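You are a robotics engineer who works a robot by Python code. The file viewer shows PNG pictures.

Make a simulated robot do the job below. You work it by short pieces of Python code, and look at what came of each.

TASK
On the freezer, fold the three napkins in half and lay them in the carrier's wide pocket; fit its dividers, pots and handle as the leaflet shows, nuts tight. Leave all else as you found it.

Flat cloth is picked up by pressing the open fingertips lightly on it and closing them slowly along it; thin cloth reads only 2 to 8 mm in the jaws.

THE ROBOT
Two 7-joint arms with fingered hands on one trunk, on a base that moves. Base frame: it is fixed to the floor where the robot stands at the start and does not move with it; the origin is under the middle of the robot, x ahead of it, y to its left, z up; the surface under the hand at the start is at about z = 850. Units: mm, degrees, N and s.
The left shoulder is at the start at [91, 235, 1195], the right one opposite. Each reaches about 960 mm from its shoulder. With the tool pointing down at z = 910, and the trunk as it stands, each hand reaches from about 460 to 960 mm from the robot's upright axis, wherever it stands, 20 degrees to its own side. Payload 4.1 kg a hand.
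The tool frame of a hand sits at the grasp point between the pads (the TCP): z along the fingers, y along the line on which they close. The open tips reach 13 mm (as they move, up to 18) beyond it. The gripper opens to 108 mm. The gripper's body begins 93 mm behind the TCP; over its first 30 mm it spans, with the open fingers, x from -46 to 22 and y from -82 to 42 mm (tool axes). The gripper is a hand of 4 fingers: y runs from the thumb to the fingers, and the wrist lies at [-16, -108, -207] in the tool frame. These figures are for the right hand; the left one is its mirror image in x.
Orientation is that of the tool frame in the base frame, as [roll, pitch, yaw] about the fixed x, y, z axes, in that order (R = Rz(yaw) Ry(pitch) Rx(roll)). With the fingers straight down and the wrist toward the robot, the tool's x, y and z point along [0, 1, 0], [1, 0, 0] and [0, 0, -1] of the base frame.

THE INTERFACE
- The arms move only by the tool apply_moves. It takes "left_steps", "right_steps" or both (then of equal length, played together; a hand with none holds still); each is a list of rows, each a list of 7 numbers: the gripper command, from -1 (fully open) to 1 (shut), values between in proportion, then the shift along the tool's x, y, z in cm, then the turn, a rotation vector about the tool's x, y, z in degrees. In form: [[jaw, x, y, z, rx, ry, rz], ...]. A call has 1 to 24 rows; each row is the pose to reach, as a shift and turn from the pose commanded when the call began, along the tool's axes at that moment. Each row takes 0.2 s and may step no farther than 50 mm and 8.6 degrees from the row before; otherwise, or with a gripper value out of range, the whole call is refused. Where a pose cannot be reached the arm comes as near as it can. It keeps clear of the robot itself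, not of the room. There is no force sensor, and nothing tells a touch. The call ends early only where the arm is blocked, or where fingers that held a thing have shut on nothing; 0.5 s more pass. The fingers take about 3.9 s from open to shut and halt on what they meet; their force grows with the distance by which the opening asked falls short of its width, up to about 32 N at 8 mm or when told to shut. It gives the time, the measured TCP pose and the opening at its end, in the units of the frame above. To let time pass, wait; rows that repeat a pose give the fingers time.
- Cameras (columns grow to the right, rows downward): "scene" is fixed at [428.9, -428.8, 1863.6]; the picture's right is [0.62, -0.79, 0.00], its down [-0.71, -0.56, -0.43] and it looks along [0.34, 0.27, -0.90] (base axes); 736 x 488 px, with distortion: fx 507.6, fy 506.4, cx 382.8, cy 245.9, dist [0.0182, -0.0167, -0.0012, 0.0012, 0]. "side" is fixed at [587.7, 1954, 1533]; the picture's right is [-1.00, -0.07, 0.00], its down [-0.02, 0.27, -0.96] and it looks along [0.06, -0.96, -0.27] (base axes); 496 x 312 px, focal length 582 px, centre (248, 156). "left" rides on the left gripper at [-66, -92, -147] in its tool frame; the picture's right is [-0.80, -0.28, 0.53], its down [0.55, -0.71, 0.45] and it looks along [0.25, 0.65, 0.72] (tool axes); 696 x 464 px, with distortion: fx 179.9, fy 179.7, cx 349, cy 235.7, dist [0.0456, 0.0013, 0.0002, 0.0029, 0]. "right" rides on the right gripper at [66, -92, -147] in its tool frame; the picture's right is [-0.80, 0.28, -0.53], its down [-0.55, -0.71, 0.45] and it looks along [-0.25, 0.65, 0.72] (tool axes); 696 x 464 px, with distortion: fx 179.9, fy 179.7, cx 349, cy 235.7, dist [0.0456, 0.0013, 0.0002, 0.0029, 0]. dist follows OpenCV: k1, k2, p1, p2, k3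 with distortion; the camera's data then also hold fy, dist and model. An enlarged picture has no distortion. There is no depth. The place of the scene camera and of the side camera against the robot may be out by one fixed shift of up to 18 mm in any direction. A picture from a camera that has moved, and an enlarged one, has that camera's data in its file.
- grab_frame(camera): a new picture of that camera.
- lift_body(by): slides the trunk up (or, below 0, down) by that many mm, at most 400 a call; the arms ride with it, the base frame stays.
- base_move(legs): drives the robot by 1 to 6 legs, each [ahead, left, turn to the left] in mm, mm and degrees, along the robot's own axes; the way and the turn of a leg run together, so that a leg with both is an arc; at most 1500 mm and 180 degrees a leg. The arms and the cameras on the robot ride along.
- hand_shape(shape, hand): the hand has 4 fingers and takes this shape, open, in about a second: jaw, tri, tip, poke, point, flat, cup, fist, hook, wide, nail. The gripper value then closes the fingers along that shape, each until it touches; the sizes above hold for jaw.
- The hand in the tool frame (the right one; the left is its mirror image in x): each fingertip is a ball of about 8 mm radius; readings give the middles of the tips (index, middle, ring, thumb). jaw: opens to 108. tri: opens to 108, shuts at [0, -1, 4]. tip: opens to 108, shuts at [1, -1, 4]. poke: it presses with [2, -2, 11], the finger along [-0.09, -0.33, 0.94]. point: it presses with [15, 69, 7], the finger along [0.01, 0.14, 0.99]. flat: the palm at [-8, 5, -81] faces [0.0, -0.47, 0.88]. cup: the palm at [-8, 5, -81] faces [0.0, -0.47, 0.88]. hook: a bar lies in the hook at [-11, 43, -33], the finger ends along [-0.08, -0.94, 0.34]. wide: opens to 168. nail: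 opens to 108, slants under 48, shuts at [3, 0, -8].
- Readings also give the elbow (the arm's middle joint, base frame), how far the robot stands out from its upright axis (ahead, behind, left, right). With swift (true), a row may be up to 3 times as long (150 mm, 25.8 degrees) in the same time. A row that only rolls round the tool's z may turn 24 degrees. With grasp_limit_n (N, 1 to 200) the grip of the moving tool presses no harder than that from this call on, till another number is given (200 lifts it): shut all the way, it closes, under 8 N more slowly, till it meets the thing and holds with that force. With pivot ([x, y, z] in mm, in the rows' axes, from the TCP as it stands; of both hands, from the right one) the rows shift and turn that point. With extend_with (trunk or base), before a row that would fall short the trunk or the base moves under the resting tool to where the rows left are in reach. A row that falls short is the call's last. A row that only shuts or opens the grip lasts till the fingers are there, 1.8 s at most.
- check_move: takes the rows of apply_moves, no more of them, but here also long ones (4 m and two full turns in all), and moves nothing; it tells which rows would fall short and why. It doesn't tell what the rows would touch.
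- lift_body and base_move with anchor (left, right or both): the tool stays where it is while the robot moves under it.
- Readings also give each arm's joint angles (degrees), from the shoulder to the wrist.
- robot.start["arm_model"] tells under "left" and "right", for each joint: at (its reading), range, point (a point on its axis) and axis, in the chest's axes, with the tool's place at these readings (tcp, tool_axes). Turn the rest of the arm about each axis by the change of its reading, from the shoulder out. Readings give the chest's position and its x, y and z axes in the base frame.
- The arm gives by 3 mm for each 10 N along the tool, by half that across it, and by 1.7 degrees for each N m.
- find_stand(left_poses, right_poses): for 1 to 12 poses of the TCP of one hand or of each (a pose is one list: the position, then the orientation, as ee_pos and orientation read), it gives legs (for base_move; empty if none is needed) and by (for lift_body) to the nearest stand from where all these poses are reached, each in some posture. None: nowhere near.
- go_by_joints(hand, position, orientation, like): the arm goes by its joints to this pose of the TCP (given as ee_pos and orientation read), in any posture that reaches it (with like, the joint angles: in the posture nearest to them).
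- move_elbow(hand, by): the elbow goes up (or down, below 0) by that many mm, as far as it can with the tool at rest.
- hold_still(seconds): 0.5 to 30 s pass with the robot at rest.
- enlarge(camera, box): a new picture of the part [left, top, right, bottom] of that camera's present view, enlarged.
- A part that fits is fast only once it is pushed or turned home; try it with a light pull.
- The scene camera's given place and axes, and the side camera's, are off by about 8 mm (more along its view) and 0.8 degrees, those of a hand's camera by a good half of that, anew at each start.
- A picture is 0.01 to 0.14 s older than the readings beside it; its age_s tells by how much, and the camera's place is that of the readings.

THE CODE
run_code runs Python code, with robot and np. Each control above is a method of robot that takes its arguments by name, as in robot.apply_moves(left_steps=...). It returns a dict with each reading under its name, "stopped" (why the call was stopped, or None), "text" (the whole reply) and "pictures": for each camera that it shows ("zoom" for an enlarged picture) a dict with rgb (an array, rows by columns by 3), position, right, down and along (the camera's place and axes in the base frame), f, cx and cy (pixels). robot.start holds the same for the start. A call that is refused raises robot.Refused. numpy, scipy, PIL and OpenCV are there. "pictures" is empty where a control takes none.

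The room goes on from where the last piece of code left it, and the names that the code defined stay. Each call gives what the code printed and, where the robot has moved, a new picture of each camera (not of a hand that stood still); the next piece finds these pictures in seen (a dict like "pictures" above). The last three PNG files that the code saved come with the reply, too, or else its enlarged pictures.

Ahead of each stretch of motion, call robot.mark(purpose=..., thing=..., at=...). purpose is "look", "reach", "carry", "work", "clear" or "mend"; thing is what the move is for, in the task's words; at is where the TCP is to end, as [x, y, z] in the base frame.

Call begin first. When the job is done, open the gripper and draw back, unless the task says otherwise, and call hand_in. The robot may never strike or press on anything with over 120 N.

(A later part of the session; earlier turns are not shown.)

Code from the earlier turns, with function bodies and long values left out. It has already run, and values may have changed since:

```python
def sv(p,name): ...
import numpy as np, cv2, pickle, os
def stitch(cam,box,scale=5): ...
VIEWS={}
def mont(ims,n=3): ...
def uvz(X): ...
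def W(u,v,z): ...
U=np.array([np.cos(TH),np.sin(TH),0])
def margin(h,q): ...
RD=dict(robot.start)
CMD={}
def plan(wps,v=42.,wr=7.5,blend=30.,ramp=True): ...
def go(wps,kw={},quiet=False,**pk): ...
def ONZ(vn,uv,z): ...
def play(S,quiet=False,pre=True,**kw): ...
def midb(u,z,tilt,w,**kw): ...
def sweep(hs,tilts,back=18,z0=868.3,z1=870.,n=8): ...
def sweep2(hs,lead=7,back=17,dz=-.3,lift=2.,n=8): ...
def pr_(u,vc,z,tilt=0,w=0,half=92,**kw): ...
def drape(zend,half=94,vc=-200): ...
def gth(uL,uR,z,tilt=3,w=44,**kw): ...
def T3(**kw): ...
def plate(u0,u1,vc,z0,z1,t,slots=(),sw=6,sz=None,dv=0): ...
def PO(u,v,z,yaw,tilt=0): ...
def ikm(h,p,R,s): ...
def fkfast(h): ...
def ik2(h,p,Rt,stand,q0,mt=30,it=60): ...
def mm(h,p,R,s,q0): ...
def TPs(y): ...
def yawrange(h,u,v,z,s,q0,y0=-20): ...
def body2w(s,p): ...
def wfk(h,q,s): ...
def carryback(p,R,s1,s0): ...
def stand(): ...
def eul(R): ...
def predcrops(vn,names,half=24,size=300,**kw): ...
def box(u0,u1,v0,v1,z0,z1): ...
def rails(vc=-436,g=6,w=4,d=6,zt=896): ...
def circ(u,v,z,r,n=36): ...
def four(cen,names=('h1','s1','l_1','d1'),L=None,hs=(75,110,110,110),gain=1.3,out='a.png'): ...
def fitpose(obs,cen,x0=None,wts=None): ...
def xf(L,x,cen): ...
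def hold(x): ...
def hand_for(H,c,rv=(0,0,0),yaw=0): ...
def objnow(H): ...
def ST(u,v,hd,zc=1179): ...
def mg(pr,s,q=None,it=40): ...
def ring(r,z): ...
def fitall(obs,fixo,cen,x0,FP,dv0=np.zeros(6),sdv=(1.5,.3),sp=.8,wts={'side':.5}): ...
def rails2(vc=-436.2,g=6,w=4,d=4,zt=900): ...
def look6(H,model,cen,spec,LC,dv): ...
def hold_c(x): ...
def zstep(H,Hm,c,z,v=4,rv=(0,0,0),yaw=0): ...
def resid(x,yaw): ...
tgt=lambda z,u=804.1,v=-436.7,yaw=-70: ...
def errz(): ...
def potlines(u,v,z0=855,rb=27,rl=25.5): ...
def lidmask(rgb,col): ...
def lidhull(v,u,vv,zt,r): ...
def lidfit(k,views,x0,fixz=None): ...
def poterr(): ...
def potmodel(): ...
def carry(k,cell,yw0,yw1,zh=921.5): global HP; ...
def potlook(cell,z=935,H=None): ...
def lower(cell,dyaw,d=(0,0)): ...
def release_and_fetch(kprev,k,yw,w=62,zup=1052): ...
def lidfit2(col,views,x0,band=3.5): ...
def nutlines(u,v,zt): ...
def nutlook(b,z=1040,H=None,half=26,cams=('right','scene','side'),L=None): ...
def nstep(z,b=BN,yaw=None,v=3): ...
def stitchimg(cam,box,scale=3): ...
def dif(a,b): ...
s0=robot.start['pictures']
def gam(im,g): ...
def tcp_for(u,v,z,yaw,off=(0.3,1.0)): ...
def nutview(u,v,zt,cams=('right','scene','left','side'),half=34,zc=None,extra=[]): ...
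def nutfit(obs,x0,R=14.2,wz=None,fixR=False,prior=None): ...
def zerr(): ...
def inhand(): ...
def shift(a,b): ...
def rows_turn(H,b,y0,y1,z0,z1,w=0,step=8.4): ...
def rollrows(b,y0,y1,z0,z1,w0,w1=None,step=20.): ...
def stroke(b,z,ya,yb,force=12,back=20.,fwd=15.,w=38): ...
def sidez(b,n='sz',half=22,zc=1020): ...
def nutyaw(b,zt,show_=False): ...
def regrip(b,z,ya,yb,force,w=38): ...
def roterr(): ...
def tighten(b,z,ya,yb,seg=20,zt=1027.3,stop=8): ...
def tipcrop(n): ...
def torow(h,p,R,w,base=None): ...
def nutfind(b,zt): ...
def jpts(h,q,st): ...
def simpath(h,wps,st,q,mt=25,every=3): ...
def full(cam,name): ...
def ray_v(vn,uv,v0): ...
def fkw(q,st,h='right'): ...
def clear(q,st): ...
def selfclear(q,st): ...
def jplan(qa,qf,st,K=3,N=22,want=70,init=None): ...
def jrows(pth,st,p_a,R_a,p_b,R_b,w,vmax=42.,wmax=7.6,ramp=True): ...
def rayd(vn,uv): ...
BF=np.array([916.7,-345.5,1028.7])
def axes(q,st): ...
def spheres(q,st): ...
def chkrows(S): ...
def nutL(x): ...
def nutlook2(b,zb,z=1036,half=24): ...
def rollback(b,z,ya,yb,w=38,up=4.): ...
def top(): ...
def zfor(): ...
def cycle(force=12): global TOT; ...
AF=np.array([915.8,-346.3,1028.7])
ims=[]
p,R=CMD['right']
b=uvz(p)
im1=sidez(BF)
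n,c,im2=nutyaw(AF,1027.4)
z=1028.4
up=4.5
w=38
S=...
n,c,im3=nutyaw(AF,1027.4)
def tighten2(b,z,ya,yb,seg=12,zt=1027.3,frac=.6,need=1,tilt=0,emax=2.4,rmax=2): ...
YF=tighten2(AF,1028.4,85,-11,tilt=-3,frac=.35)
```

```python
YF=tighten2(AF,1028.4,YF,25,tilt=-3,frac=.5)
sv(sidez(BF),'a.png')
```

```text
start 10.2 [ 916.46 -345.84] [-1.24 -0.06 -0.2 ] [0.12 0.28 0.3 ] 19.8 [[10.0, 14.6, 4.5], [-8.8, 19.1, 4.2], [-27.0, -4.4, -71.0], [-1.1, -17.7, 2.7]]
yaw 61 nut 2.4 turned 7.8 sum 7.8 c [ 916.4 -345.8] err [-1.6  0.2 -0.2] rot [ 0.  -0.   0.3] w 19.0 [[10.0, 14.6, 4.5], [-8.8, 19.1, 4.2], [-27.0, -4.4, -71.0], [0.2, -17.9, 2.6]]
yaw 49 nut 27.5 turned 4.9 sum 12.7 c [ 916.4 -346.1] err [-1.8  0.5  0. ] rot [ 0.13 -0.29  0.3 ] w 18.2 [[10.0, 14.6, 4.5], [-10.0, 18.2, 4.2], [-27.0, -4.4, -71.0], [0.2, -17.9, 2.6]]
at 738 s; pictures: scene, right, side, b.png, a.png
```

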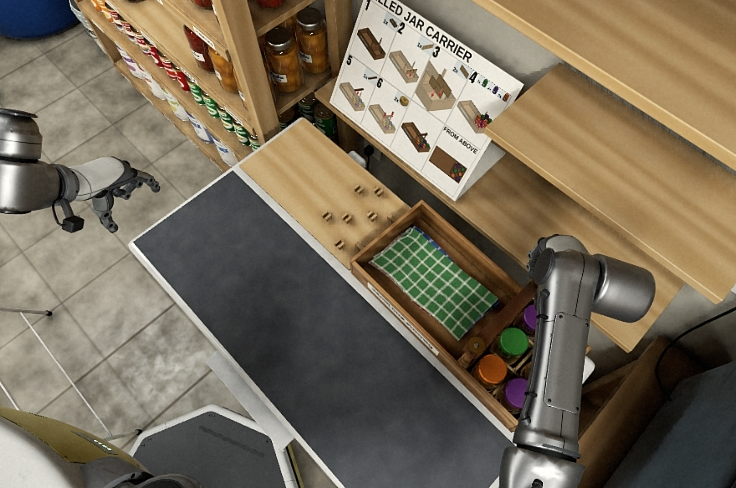

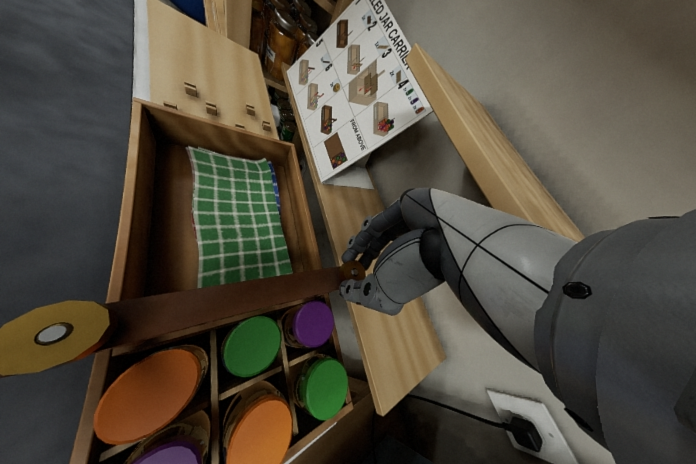

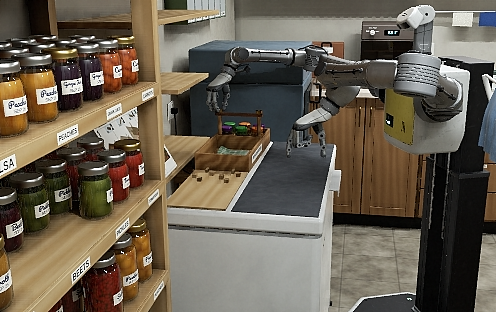

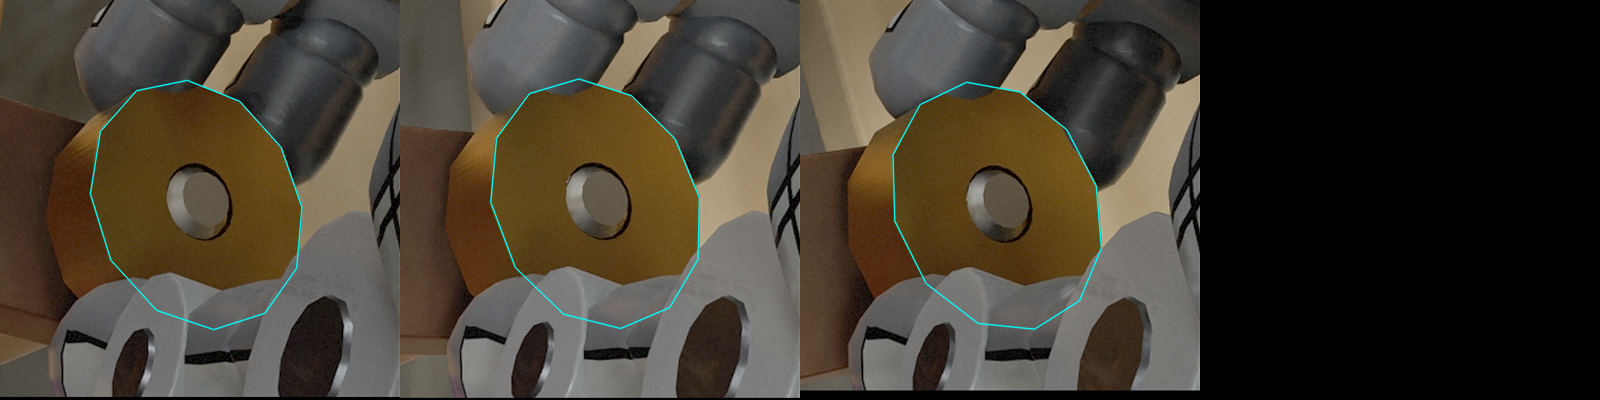

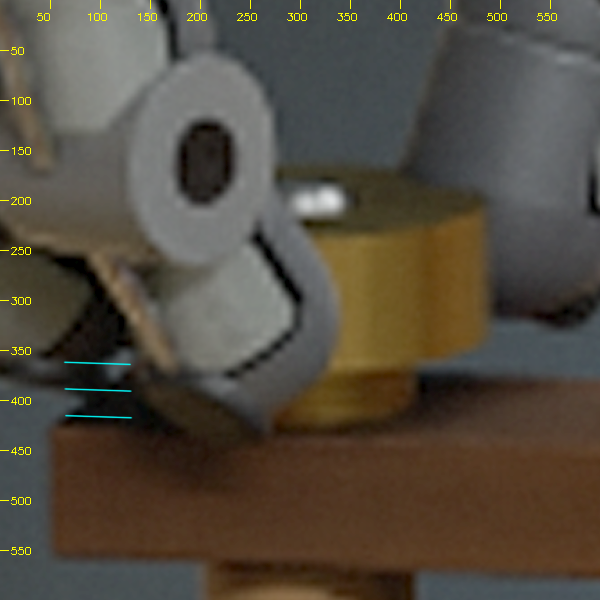

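```python
AF2=AF+[-1.0,0.3,0]
play({'right':[(*PO(AF2[0],AF2[1],1028.2,YF,-3),0)]*2},pre=False,grasp_limit_n=200)
AFc=np.array([915.8,-346.2,0])
def tighten3(ax,cen,z,ya,yb,seg=10,tilt=-3,emax=2.3):
    y=ya; n0,c,im=nutyaw(cen,1027.3); ims=[im]; tot=0
    print('start',round(n0,1),c,poterr(),roterr(),RD['right_width'],RD['right_fingertips'])
    while y>yb+1:
        y1=max(yb,y-seg); play({'right':[(*PO(ax[0],ax[1],z,y+(y1-y)*t,tilt),0) for t in(.5,1)]},quiet=True,pre=False)
        n1,c,im=nutyaw(cen,1027.3); ims.append(im); d=((n0-n1)+8)%30-8; tot+=d
        print('yaw',y1,'nut',round(n1,1),'turned',round(d,1),'sum',round(tot,1),'c',c.round(1),'err',poterr().round(1),'rot',roterr().round(2),'w',RD['right_width'],RD['right_fingertips'])
        y,n0=y1,n1
        if d<3 or np.abs(poterr()).max()>emax or np.linalg.norm(c-cen[:2])>2 or RD['right_width']<14: break
    sv(mont(ims,4),'b.png'); return y
YF=tighten3(AF2,AFc,1028.2,YF,-11)
sv(sidez(BF),'a.png')
```

```text
t 738.8 rows 2
right uvz [ 914.04 -347.13 1028.3 ] err [-0.76 -1.13  0.1 ] rot [ 0.3  -0.26  0.2 ] w 15.6 q [55, 88, -48, 81, 107, -62, -22] [[12.9, 14.1, 4.1], [-10.1, 17.3, 4.2], [-27.0, -4.4, -71.0], [0.3, -16.6, 2.7]]
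start 27.9 [ 916.59 -346.03] [-0.76 -1.13  0.1 ] [ 0.27 -0.3   0.2 ] 15.6 [[12.9, 14.1, 4.1], [-10.1, 17.3, 4.2], [-27.0, -4.4, -71.0], [0.3, -16.6, 2.7]]
yaw 39 nut 22.8 turned 5.0 sum 5.0 c [ 916.6 -346.3] err [-1.4  0.3 -0.1] rot [ 0.38 -0.23  0.7 ] w 16.0 [[10.7, 14.4, 3.0], [-10.1, 17.3, 4.2], [-27.0, -4.4, -71.0], [-0.5, -16.8, 3.0]]
yaw 29 nut 15.7 turned 7.2 sum 12.2 c [ 916.5 -346.2] err [-1.5  0.7  0.1] rot [ 0.34 -0.29  0.5 ] w 15.6 [[10.7, 14.4, 3.0], [-9.4, 18.0, 3.8], [-27.0, -4.4, -71.0], [-0.5, -16.8, 3.0]]
yaw 19 nut 8.3 turned 7.3 sum 19.5 c [ 916.6 -346.4] err [-1.4  1.2  0. ] rot [ 0.43 -0.11  0.6 ] w 16.0 [[10.7, 14.4, 3.0], [-8.3, 17.9, 3.8], [-27.0, -4.4, -71.0], [-0.5, -16.8, 3.0]]
yaw 9 nut 7.9 turned 0.4 sum 20.0 c [ 916.3 -346.3] err [-1.5  5.  -0.1] rot [ 0.31 -0.29  0.3 ] w 16.0 [[10.6, 11.4, 1.7], [-9.1, 19.1, 4.2], [-27.0, -4.4, -71.0], [0.0, -16.7, 3.1]]
at 742 s; pictures: scene, right, side, b.png, a.png
```

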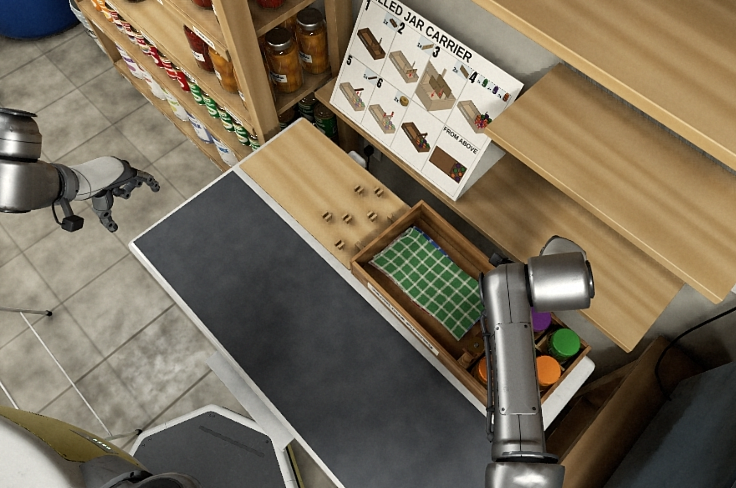

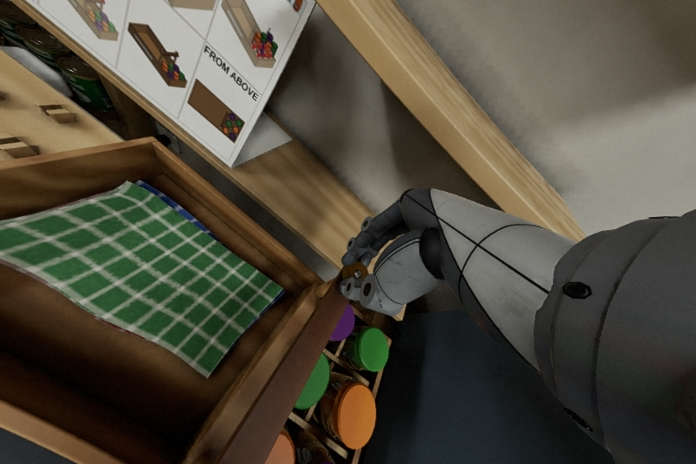

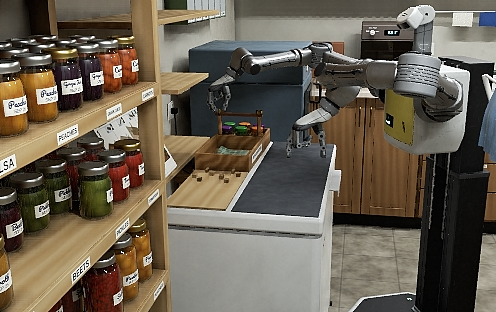

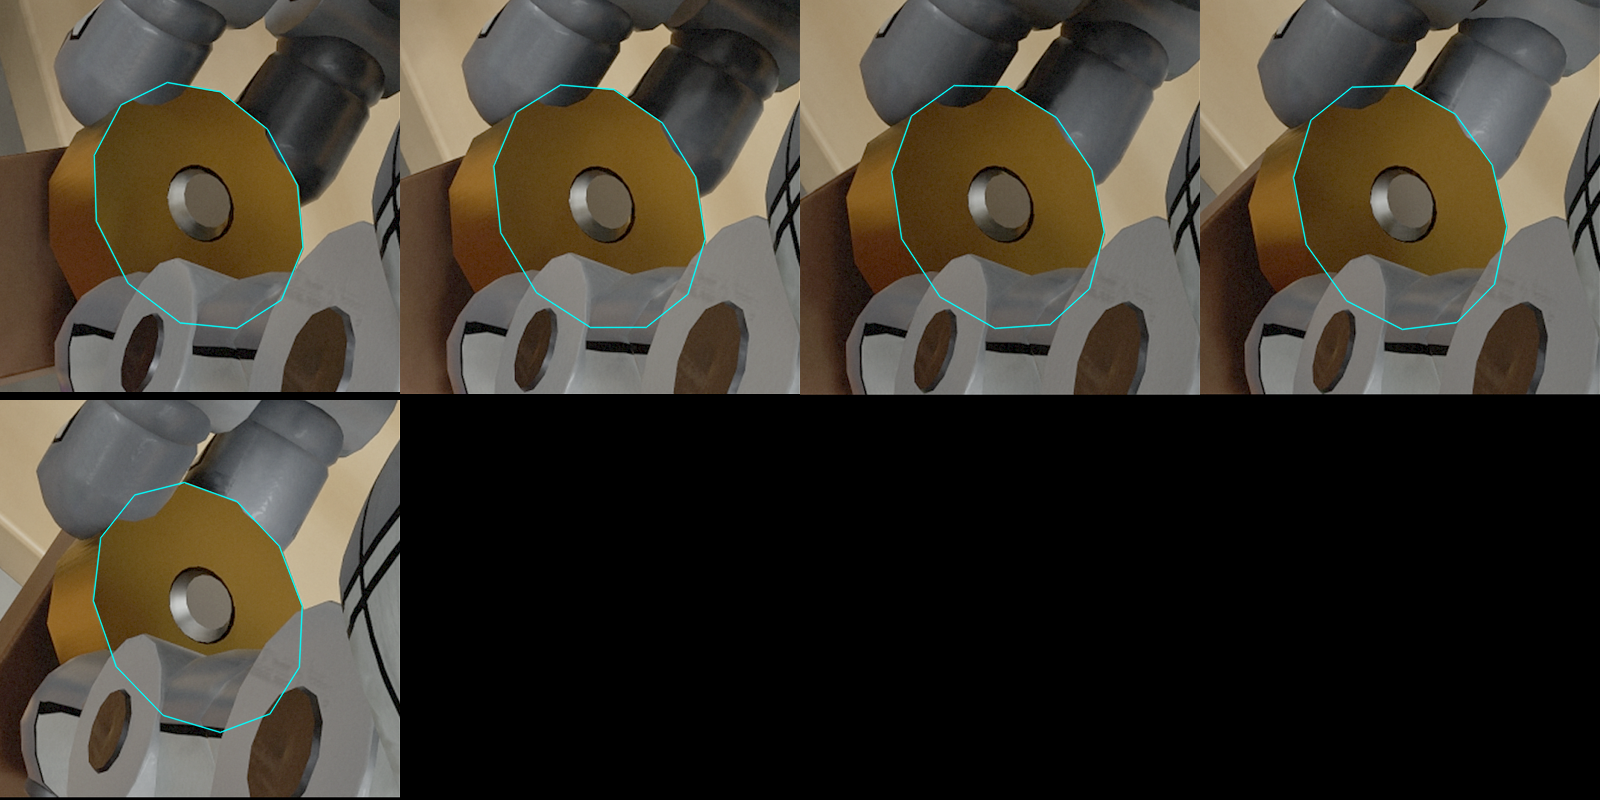

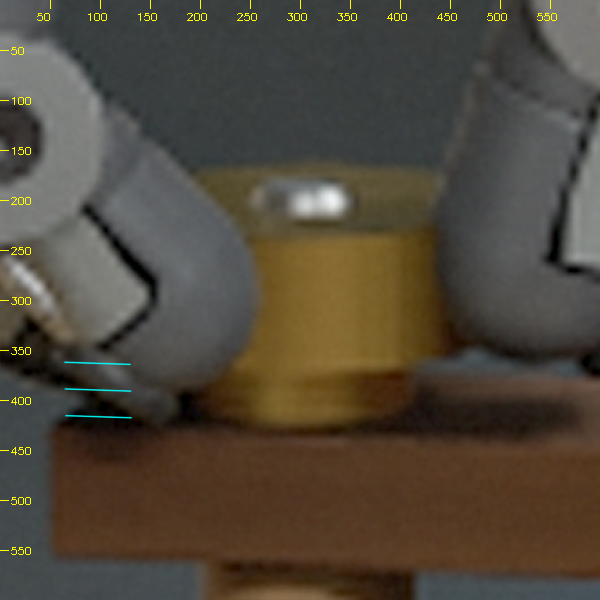

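```python
play({'right':[(*CMD['right'],40)]},pre=False); assert RD['right_width']>33
n,c,im=nutyaw(AFc,1027.3); print(n,c)
def POx(ax,z,yaw,tilt,ox):
    p,R=PO(ax[0],ax[1],z,yaw,tilt); return p-R[:,0]*ox,R
AF3=np.array([916.0,-346.1])
go([dict(right=(*PO(AF3[0],AF3[1],1032,20,-3),38),b=2),dict(right=(*POx(AF3,1031,66,-3,1.2),38),b=2),dict(right=(*POx(AF3,1027.9,75,-3,1.2),38))],wr=8.2,quiet=True)
n,c,im=nutyaw(AFc,1027.3); print(n,c,poterr()); assert np.linalg.norm(c-AFc[:2])<2.2
play({'right':[(*CMD['right'],0)]},pre=False,grasp_limit_n=200)
def tighten4(ax,cen,z,ya,yb,seg=10,tilt=-3,ox=1.2,emax=2.6):
    y=ya; n0,c,im=nutyaw(cen,1027.3); ims=[im]; tot=0; k=0
    print('start',round(n0,1),c,poterr(),roterr(),RD['right_width'],RD['right_fingertips'])
    while y>yb+1 and RD['right_width']>14:
        y1=max(yb,y-seg); play({'right':[(*POx(ax,z,y+(y1-y)*t,tilt,ox),0) for t in(.5,1)]},quiet=True,pre=False); k+=1
        n1,c,im=nutyaw(cen,1027.3); ims.append(im); d=((n0-n1)+8)%30-8; tot+=d
        print('yaw',y1,'nut',round(n1,1),'turned',round(d,1),'sum',round(tot,1),'c',c.round(1),'err',poterr().round(1),'rot',roterr().round(2),'w',RD['right_width'],RD['right_fingertips'])
        y,n0=y1,n1
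        if (d<2 and k>=3) or np.abs(poterr()).max()>emax or np.linalg.norm(c-cen[:2])>2: break
    sv(mont(ims,4),'b.png'); return y
YF=tighten4(AF3,AFc,1027.9,75,5)
sv(sidez(BF),'a.png')
```

```text
t 744.0 rows 1
right uvz [ 914.63 -346.15 1028.2 ] err [-0.17 -0.15  0.  ] rot [ 0.23 -0.17 -0.  ] w 41.0 q [55, 92, -56, 97, 77, -58, 39] [[9.1, 28.0, 3.6], [-9.7, 26.8, 3.4], [-26.0, -7.5, -60.1], [-1.7, -28.4, 3.4]]
6.854876420446329 [ 916.5 -346.7]
7.070074415571225 [ 916.81 -346.29] [-1.18 -0.89  0.2 ]
t 748.3 rows 1
right uvz [ 916.72 -346.81 1027.5 ] err [-0.44 -0.4  -0.4 ] rot [0.32 0.02 0.1 ] w 19.0 q [60, 80, -45, 64, 115, -81, -54] [[9.9, 16.9, 3.9], [-10.0, 15.0, 4.3], [-26.4, -6.7, -66.3], [-0.6, -17.8, 1.8]]
start 6.0 [ 916.53 -345.66] [-0.44 -0.4  -0.4 ] [ 0.32 -0.02  0.1 ] 19.0 [[9.9, 16.9, 3.9], [-10.0, 15.0, 4.3], [-26.4, -6.7, -66.3], [-0.6, -17.8, 1.8]]
yaw 65 nut 5.9 turned 0.1 sum 0.1 c [ 916.6 -345.9] err [ 0.8 -1.  -0.3] rot [ 0.09 -0.05  0.  ] w 16.7 [[9.9, 16.9, 3.9], [-11.7, 12.6, 1.8], [-27.9, -5.0, -71.0], [-0.3, -16.7, 2.2]]
yaw 55 nut 6.5 turned -0.6 sum -0.5 c [ 916.5 -346.1] err [ 2.  -2.4 -0.4] rot [ 0.29 -0.12  0.3 ] w 16.0 [[9.9, 16.9, 3.9], [-11.6, 10.2, 1.7], [-27.9, -5.0, -71.0], [-0.3, -16.7, 2.2]]
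yaw 45 nut 6.8 turned -0.3 sum -0.8 c [ 916.5 -346.3] err [ 1.7 -3.6 -0.2] rot [ 0.41 -0.19  0.6 ] w 15.6 [[12.4, 17.0, 4.2], [-9.5, 9.9, 1.6], [-27.9, -5.0, -71.0], [0.1, -16.6, 2.1]]
at 751 s; pictures: scene, right, side, b.png, a.png
```

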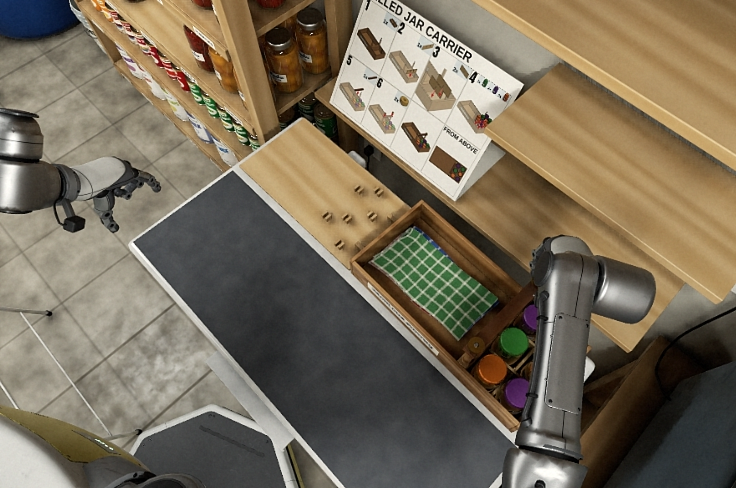

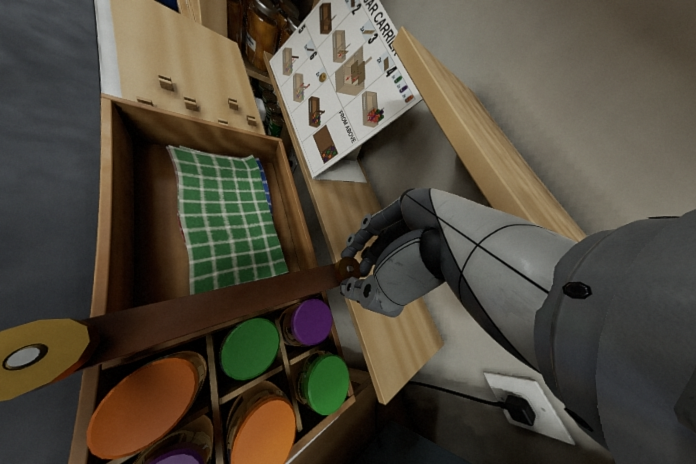

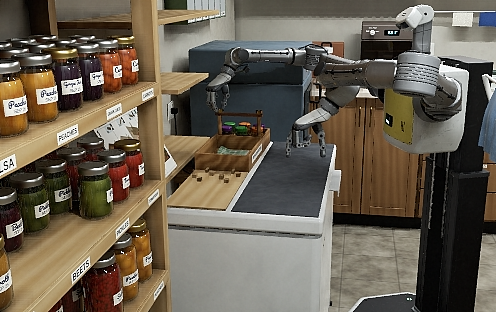

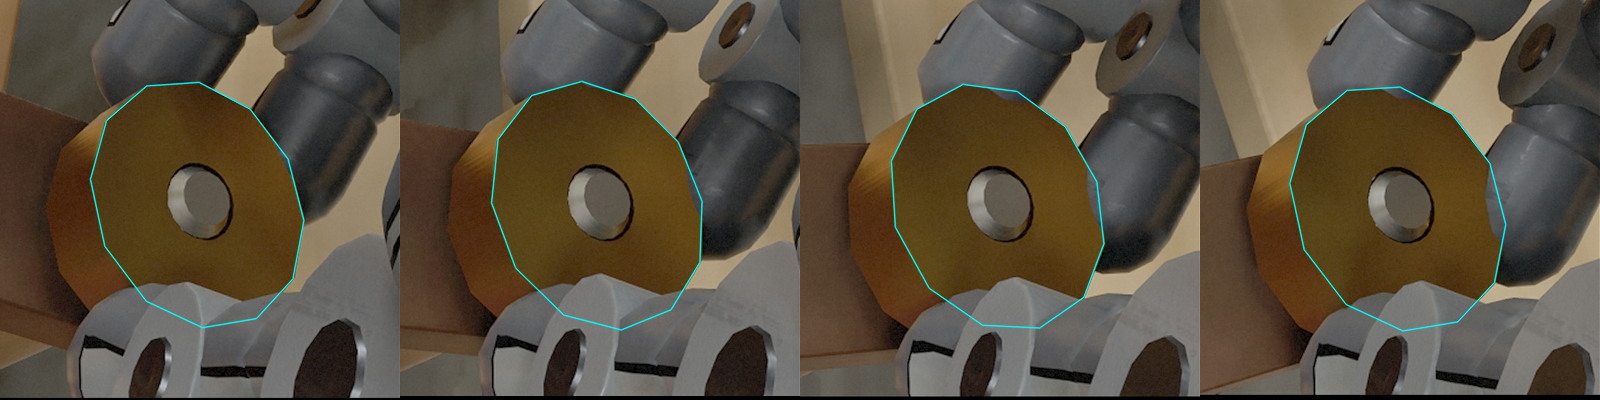

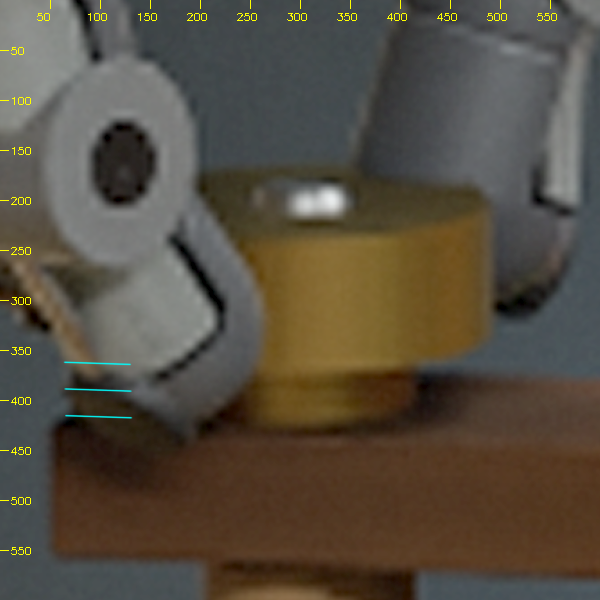

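```python
robot.mark(purpose='clear',thing='nut',at=list(map(float,W(620,-400,1110))))
play({'right':[(*CMD['right'],44)]},pre=False); assert RD['right_width']>38
n,c,im=nutyaw(AFc,1027.3); print(n,c)
p0,R0_=CMD['right']
wps=[dict(right=(p0+[0,0,45]-4*U,R0_,52),v=22,b=20),dict(right=(*PO(800,-372,1105,58),80),b=60),dict(right=(*PO(620,-400,1110,72),108))]
st=stand(); q=np.array(RD['right_joint angles'],float); cl=[]
for p,R,w in plan(wps)['right']:
    q,e=ik2('right',p,R,st,q,mt=25,it=12); cl.append((round(clear(q,st)[:,[0,1,3,4,5,6,7]].min()),round(margin('right',q))))
print(cl)
assert min(c_[0] for c_ in cl)>25
go(wps)
```

```text
t 752.5 rows 1
right uvz [ 916.74 -346.91 1027.8 ] err [-0.11  0.04 -0.1 ] rot [0.28 0.   0.2 ] w 44.1 q [56, 89, -51, 82, 105, -60, -16] [[9.2, 28.9, 4.7], [-8.7, 29.7, 5.3], [-27.1, -7.9, -61.3], [-2.7, -31.1, 3.4]]
6.843315898987003 [ 916.79 -346.43]
[(39, 53), (42, 51), (55, 50), (72, 50), (91, 50), (109, 45), (131, 39), (142, 33), (135, 28), (127, 22), (120, 19), (114, 16), (112, 14)]
t 755.6 rows 13
right uvz [ 619.72 -400.13 1109.7 ] err [-0.28 -0.13 -0.3 ] rot [ 0.16 -0.16  0.  ] w 104.9 q [61, 135, -63, 119, 150, -60, -57] [[9.6, 59.6, 4.0], [-8.7, 61.3, 5.1], [-26.7, -7.1, -60.2], [-7.6, -61.2, 1.7]]
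at 756 s; pictures: scene, right, side, 2259_zoom.png
```

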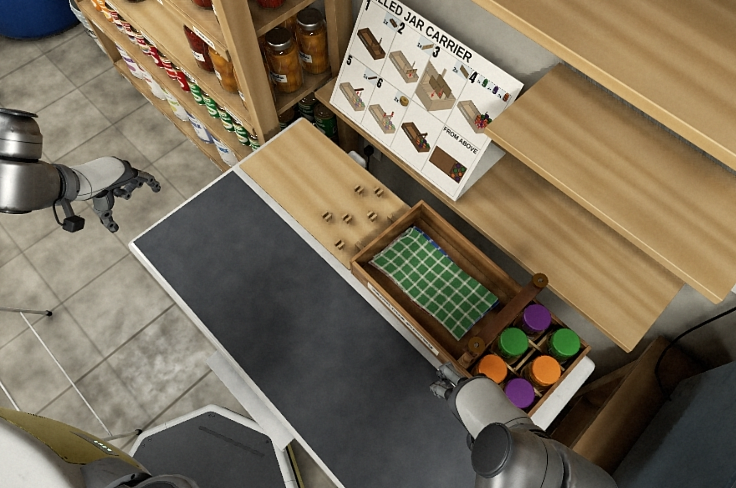

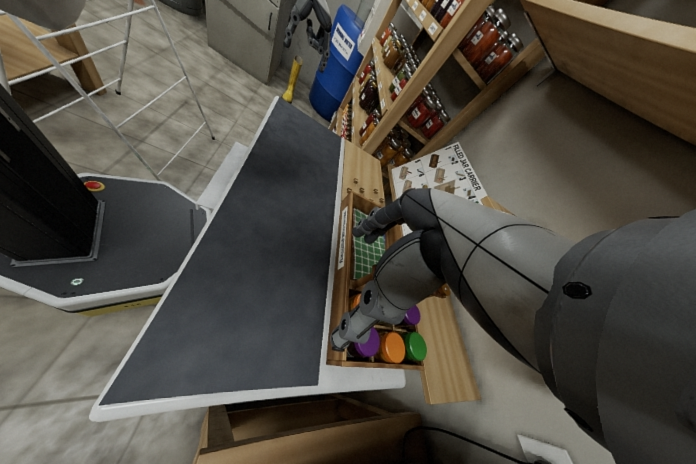

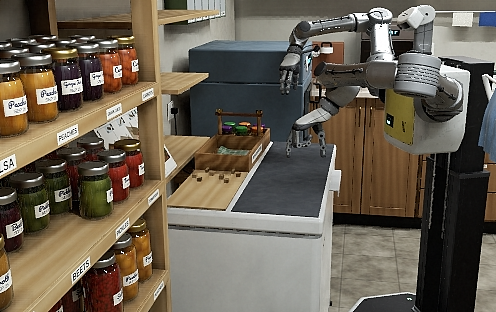

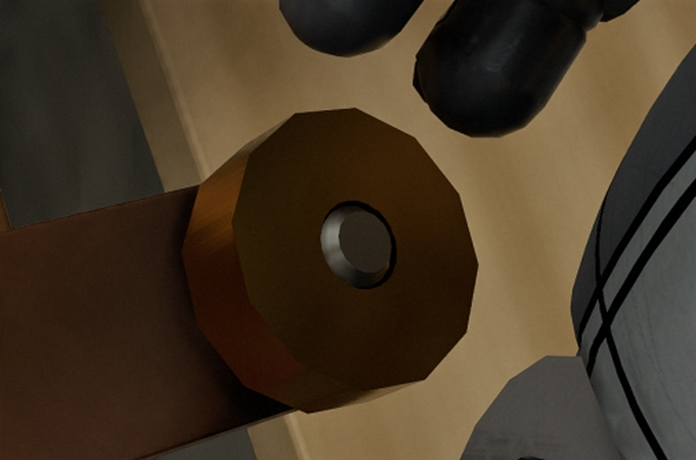

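```python
z=stitch('scene',[340,185,610,440],5); z['cam']='scene'; VIEWS['e1']=z; sv(gam(z['rgb'],1.2),'a.png')
z=stitch('side',[185,100,280,180],12); z['cam']='side'; VIEWS['e2']=z
lf=robot.enlarge(camera='scene',box=[395,115,495,195])['pictures']['zoom']['rgb']
sv(np.vstack([cv2.resize(gam(z['rgb'],1.3),(1000,842)),cv2.resize(lf,(1000,663))]),'b.png')
now=robot.grab_frame(camera='scene')['pictures']['scene']['rgb']
sv(cv2.resize(((now.astype(float)+s0['scene']['rgb'])/2).astype(np.uint8),None,fx=2,fy=2,interpolation=cv2.INTER_CUBIC),'c.png')
full('scene','fs')
for nm,a,b_,zz in (('carrier near left',(355.5,270),(351,262),917),('carrier far left',(426,205),(421,200.5),917),('carrier far right',(600,349),(589.5,347.5),917)):
    print(nm,np.linalg.norm(ONZ('fs',a,zz)-ONZ('fs',b_,zz)))
```

```text
carrier near left 20.097839515207685
carrier far left 15.294732974476215
carrier far right 19.514072554921963
at 756 s; pictures: a.png, b.png, c.png
```

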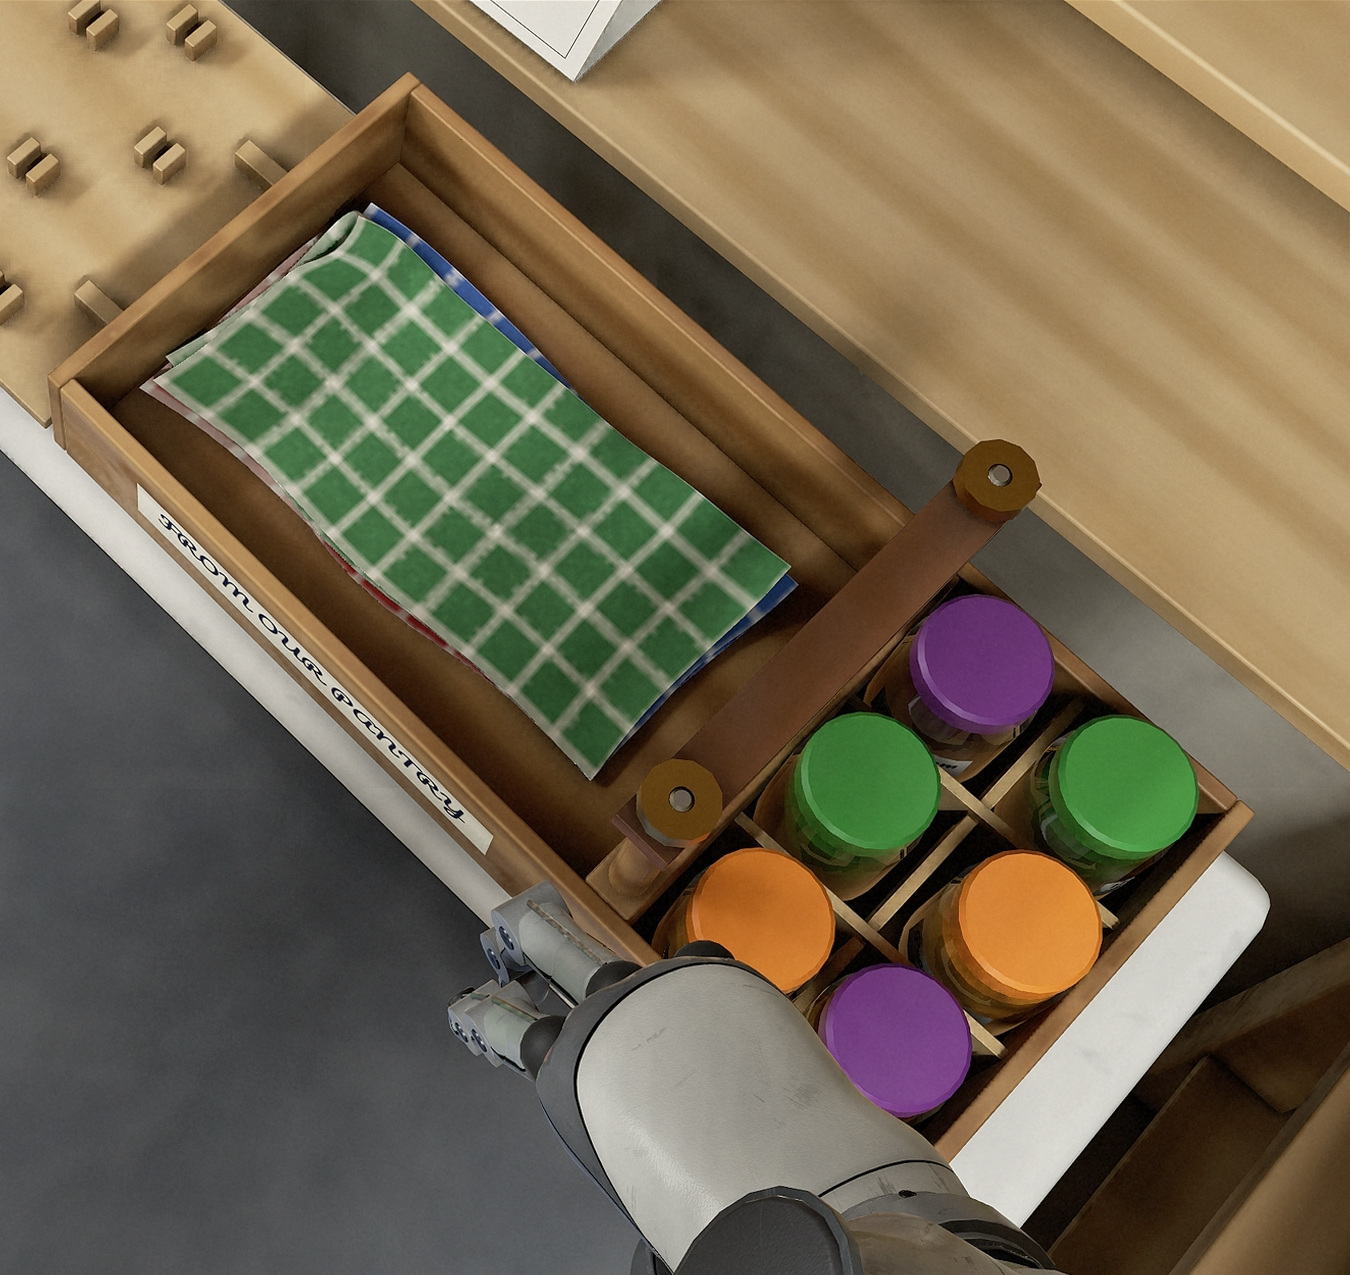

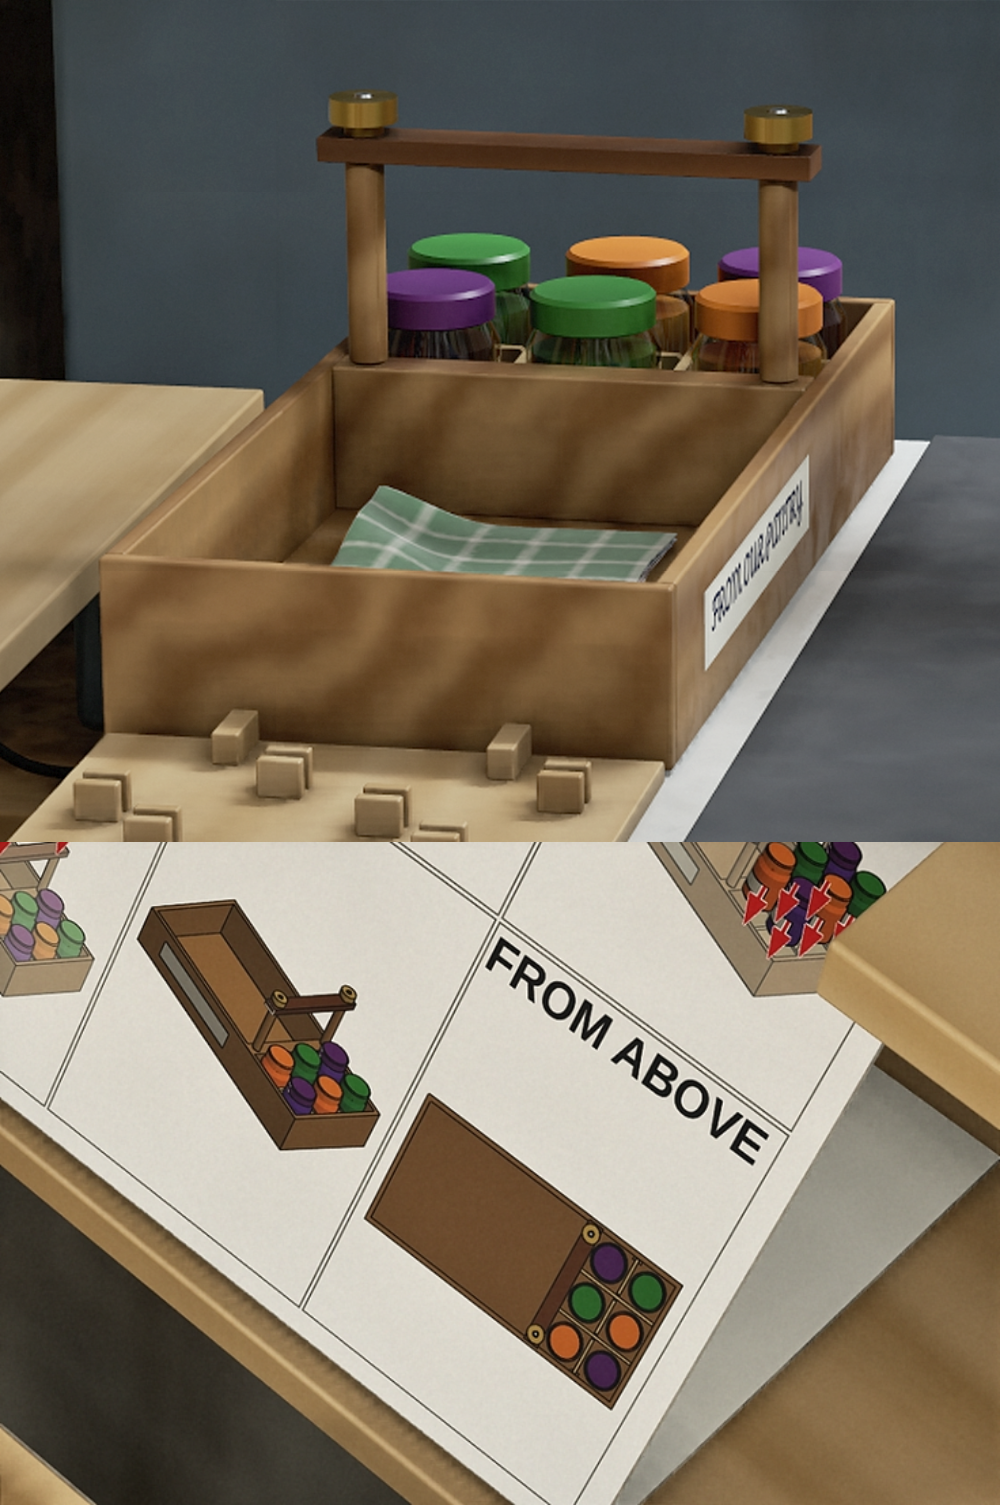

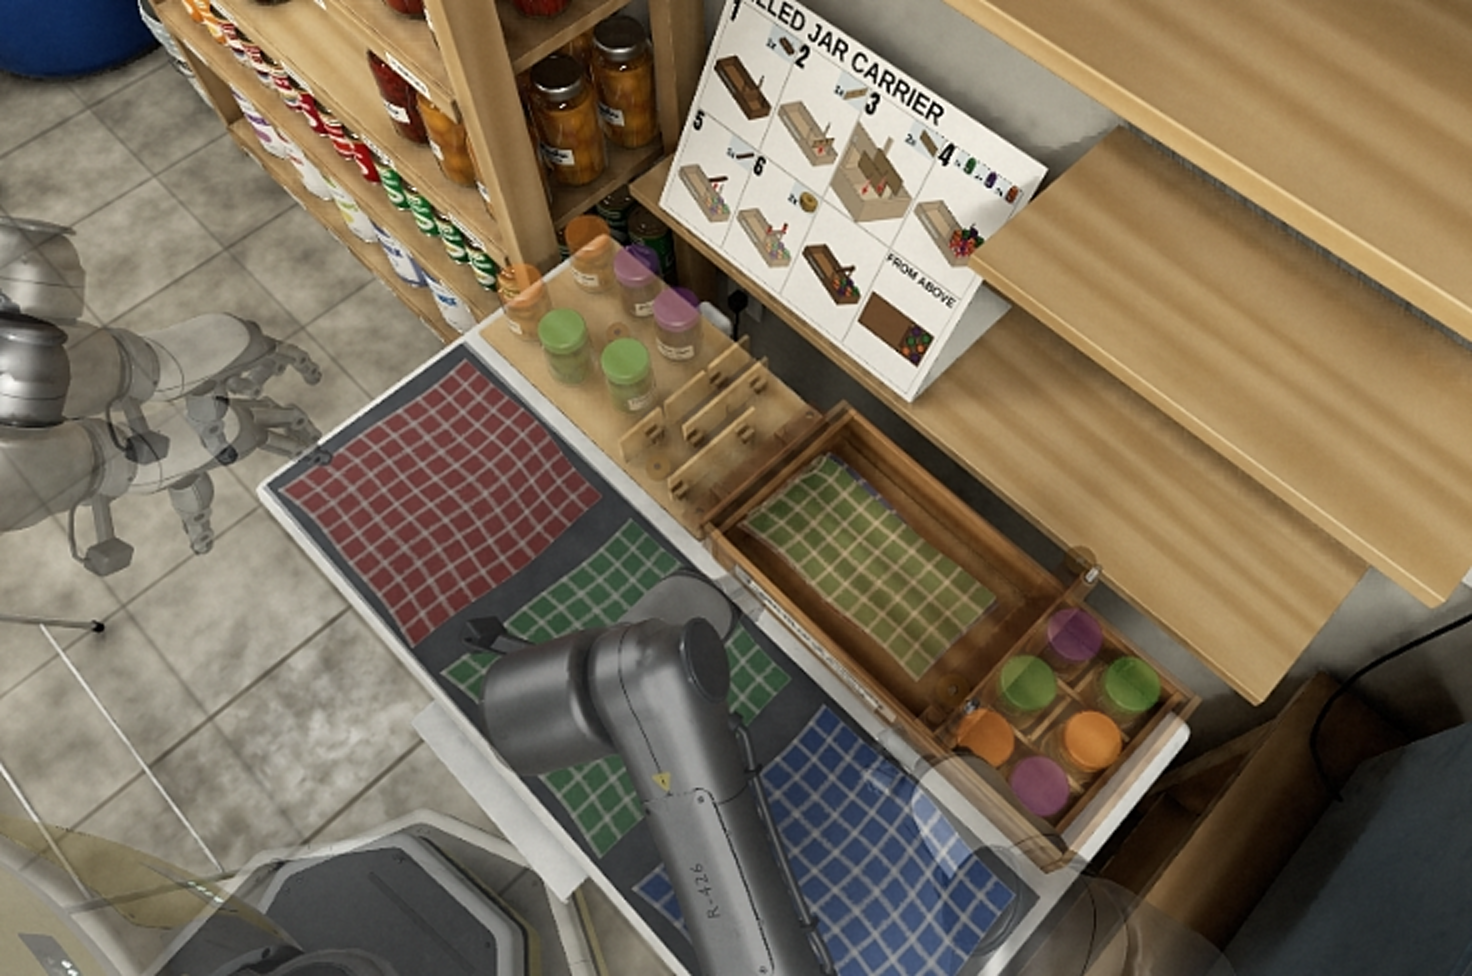

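Request:
hand_in()

```text
Handed in.
```

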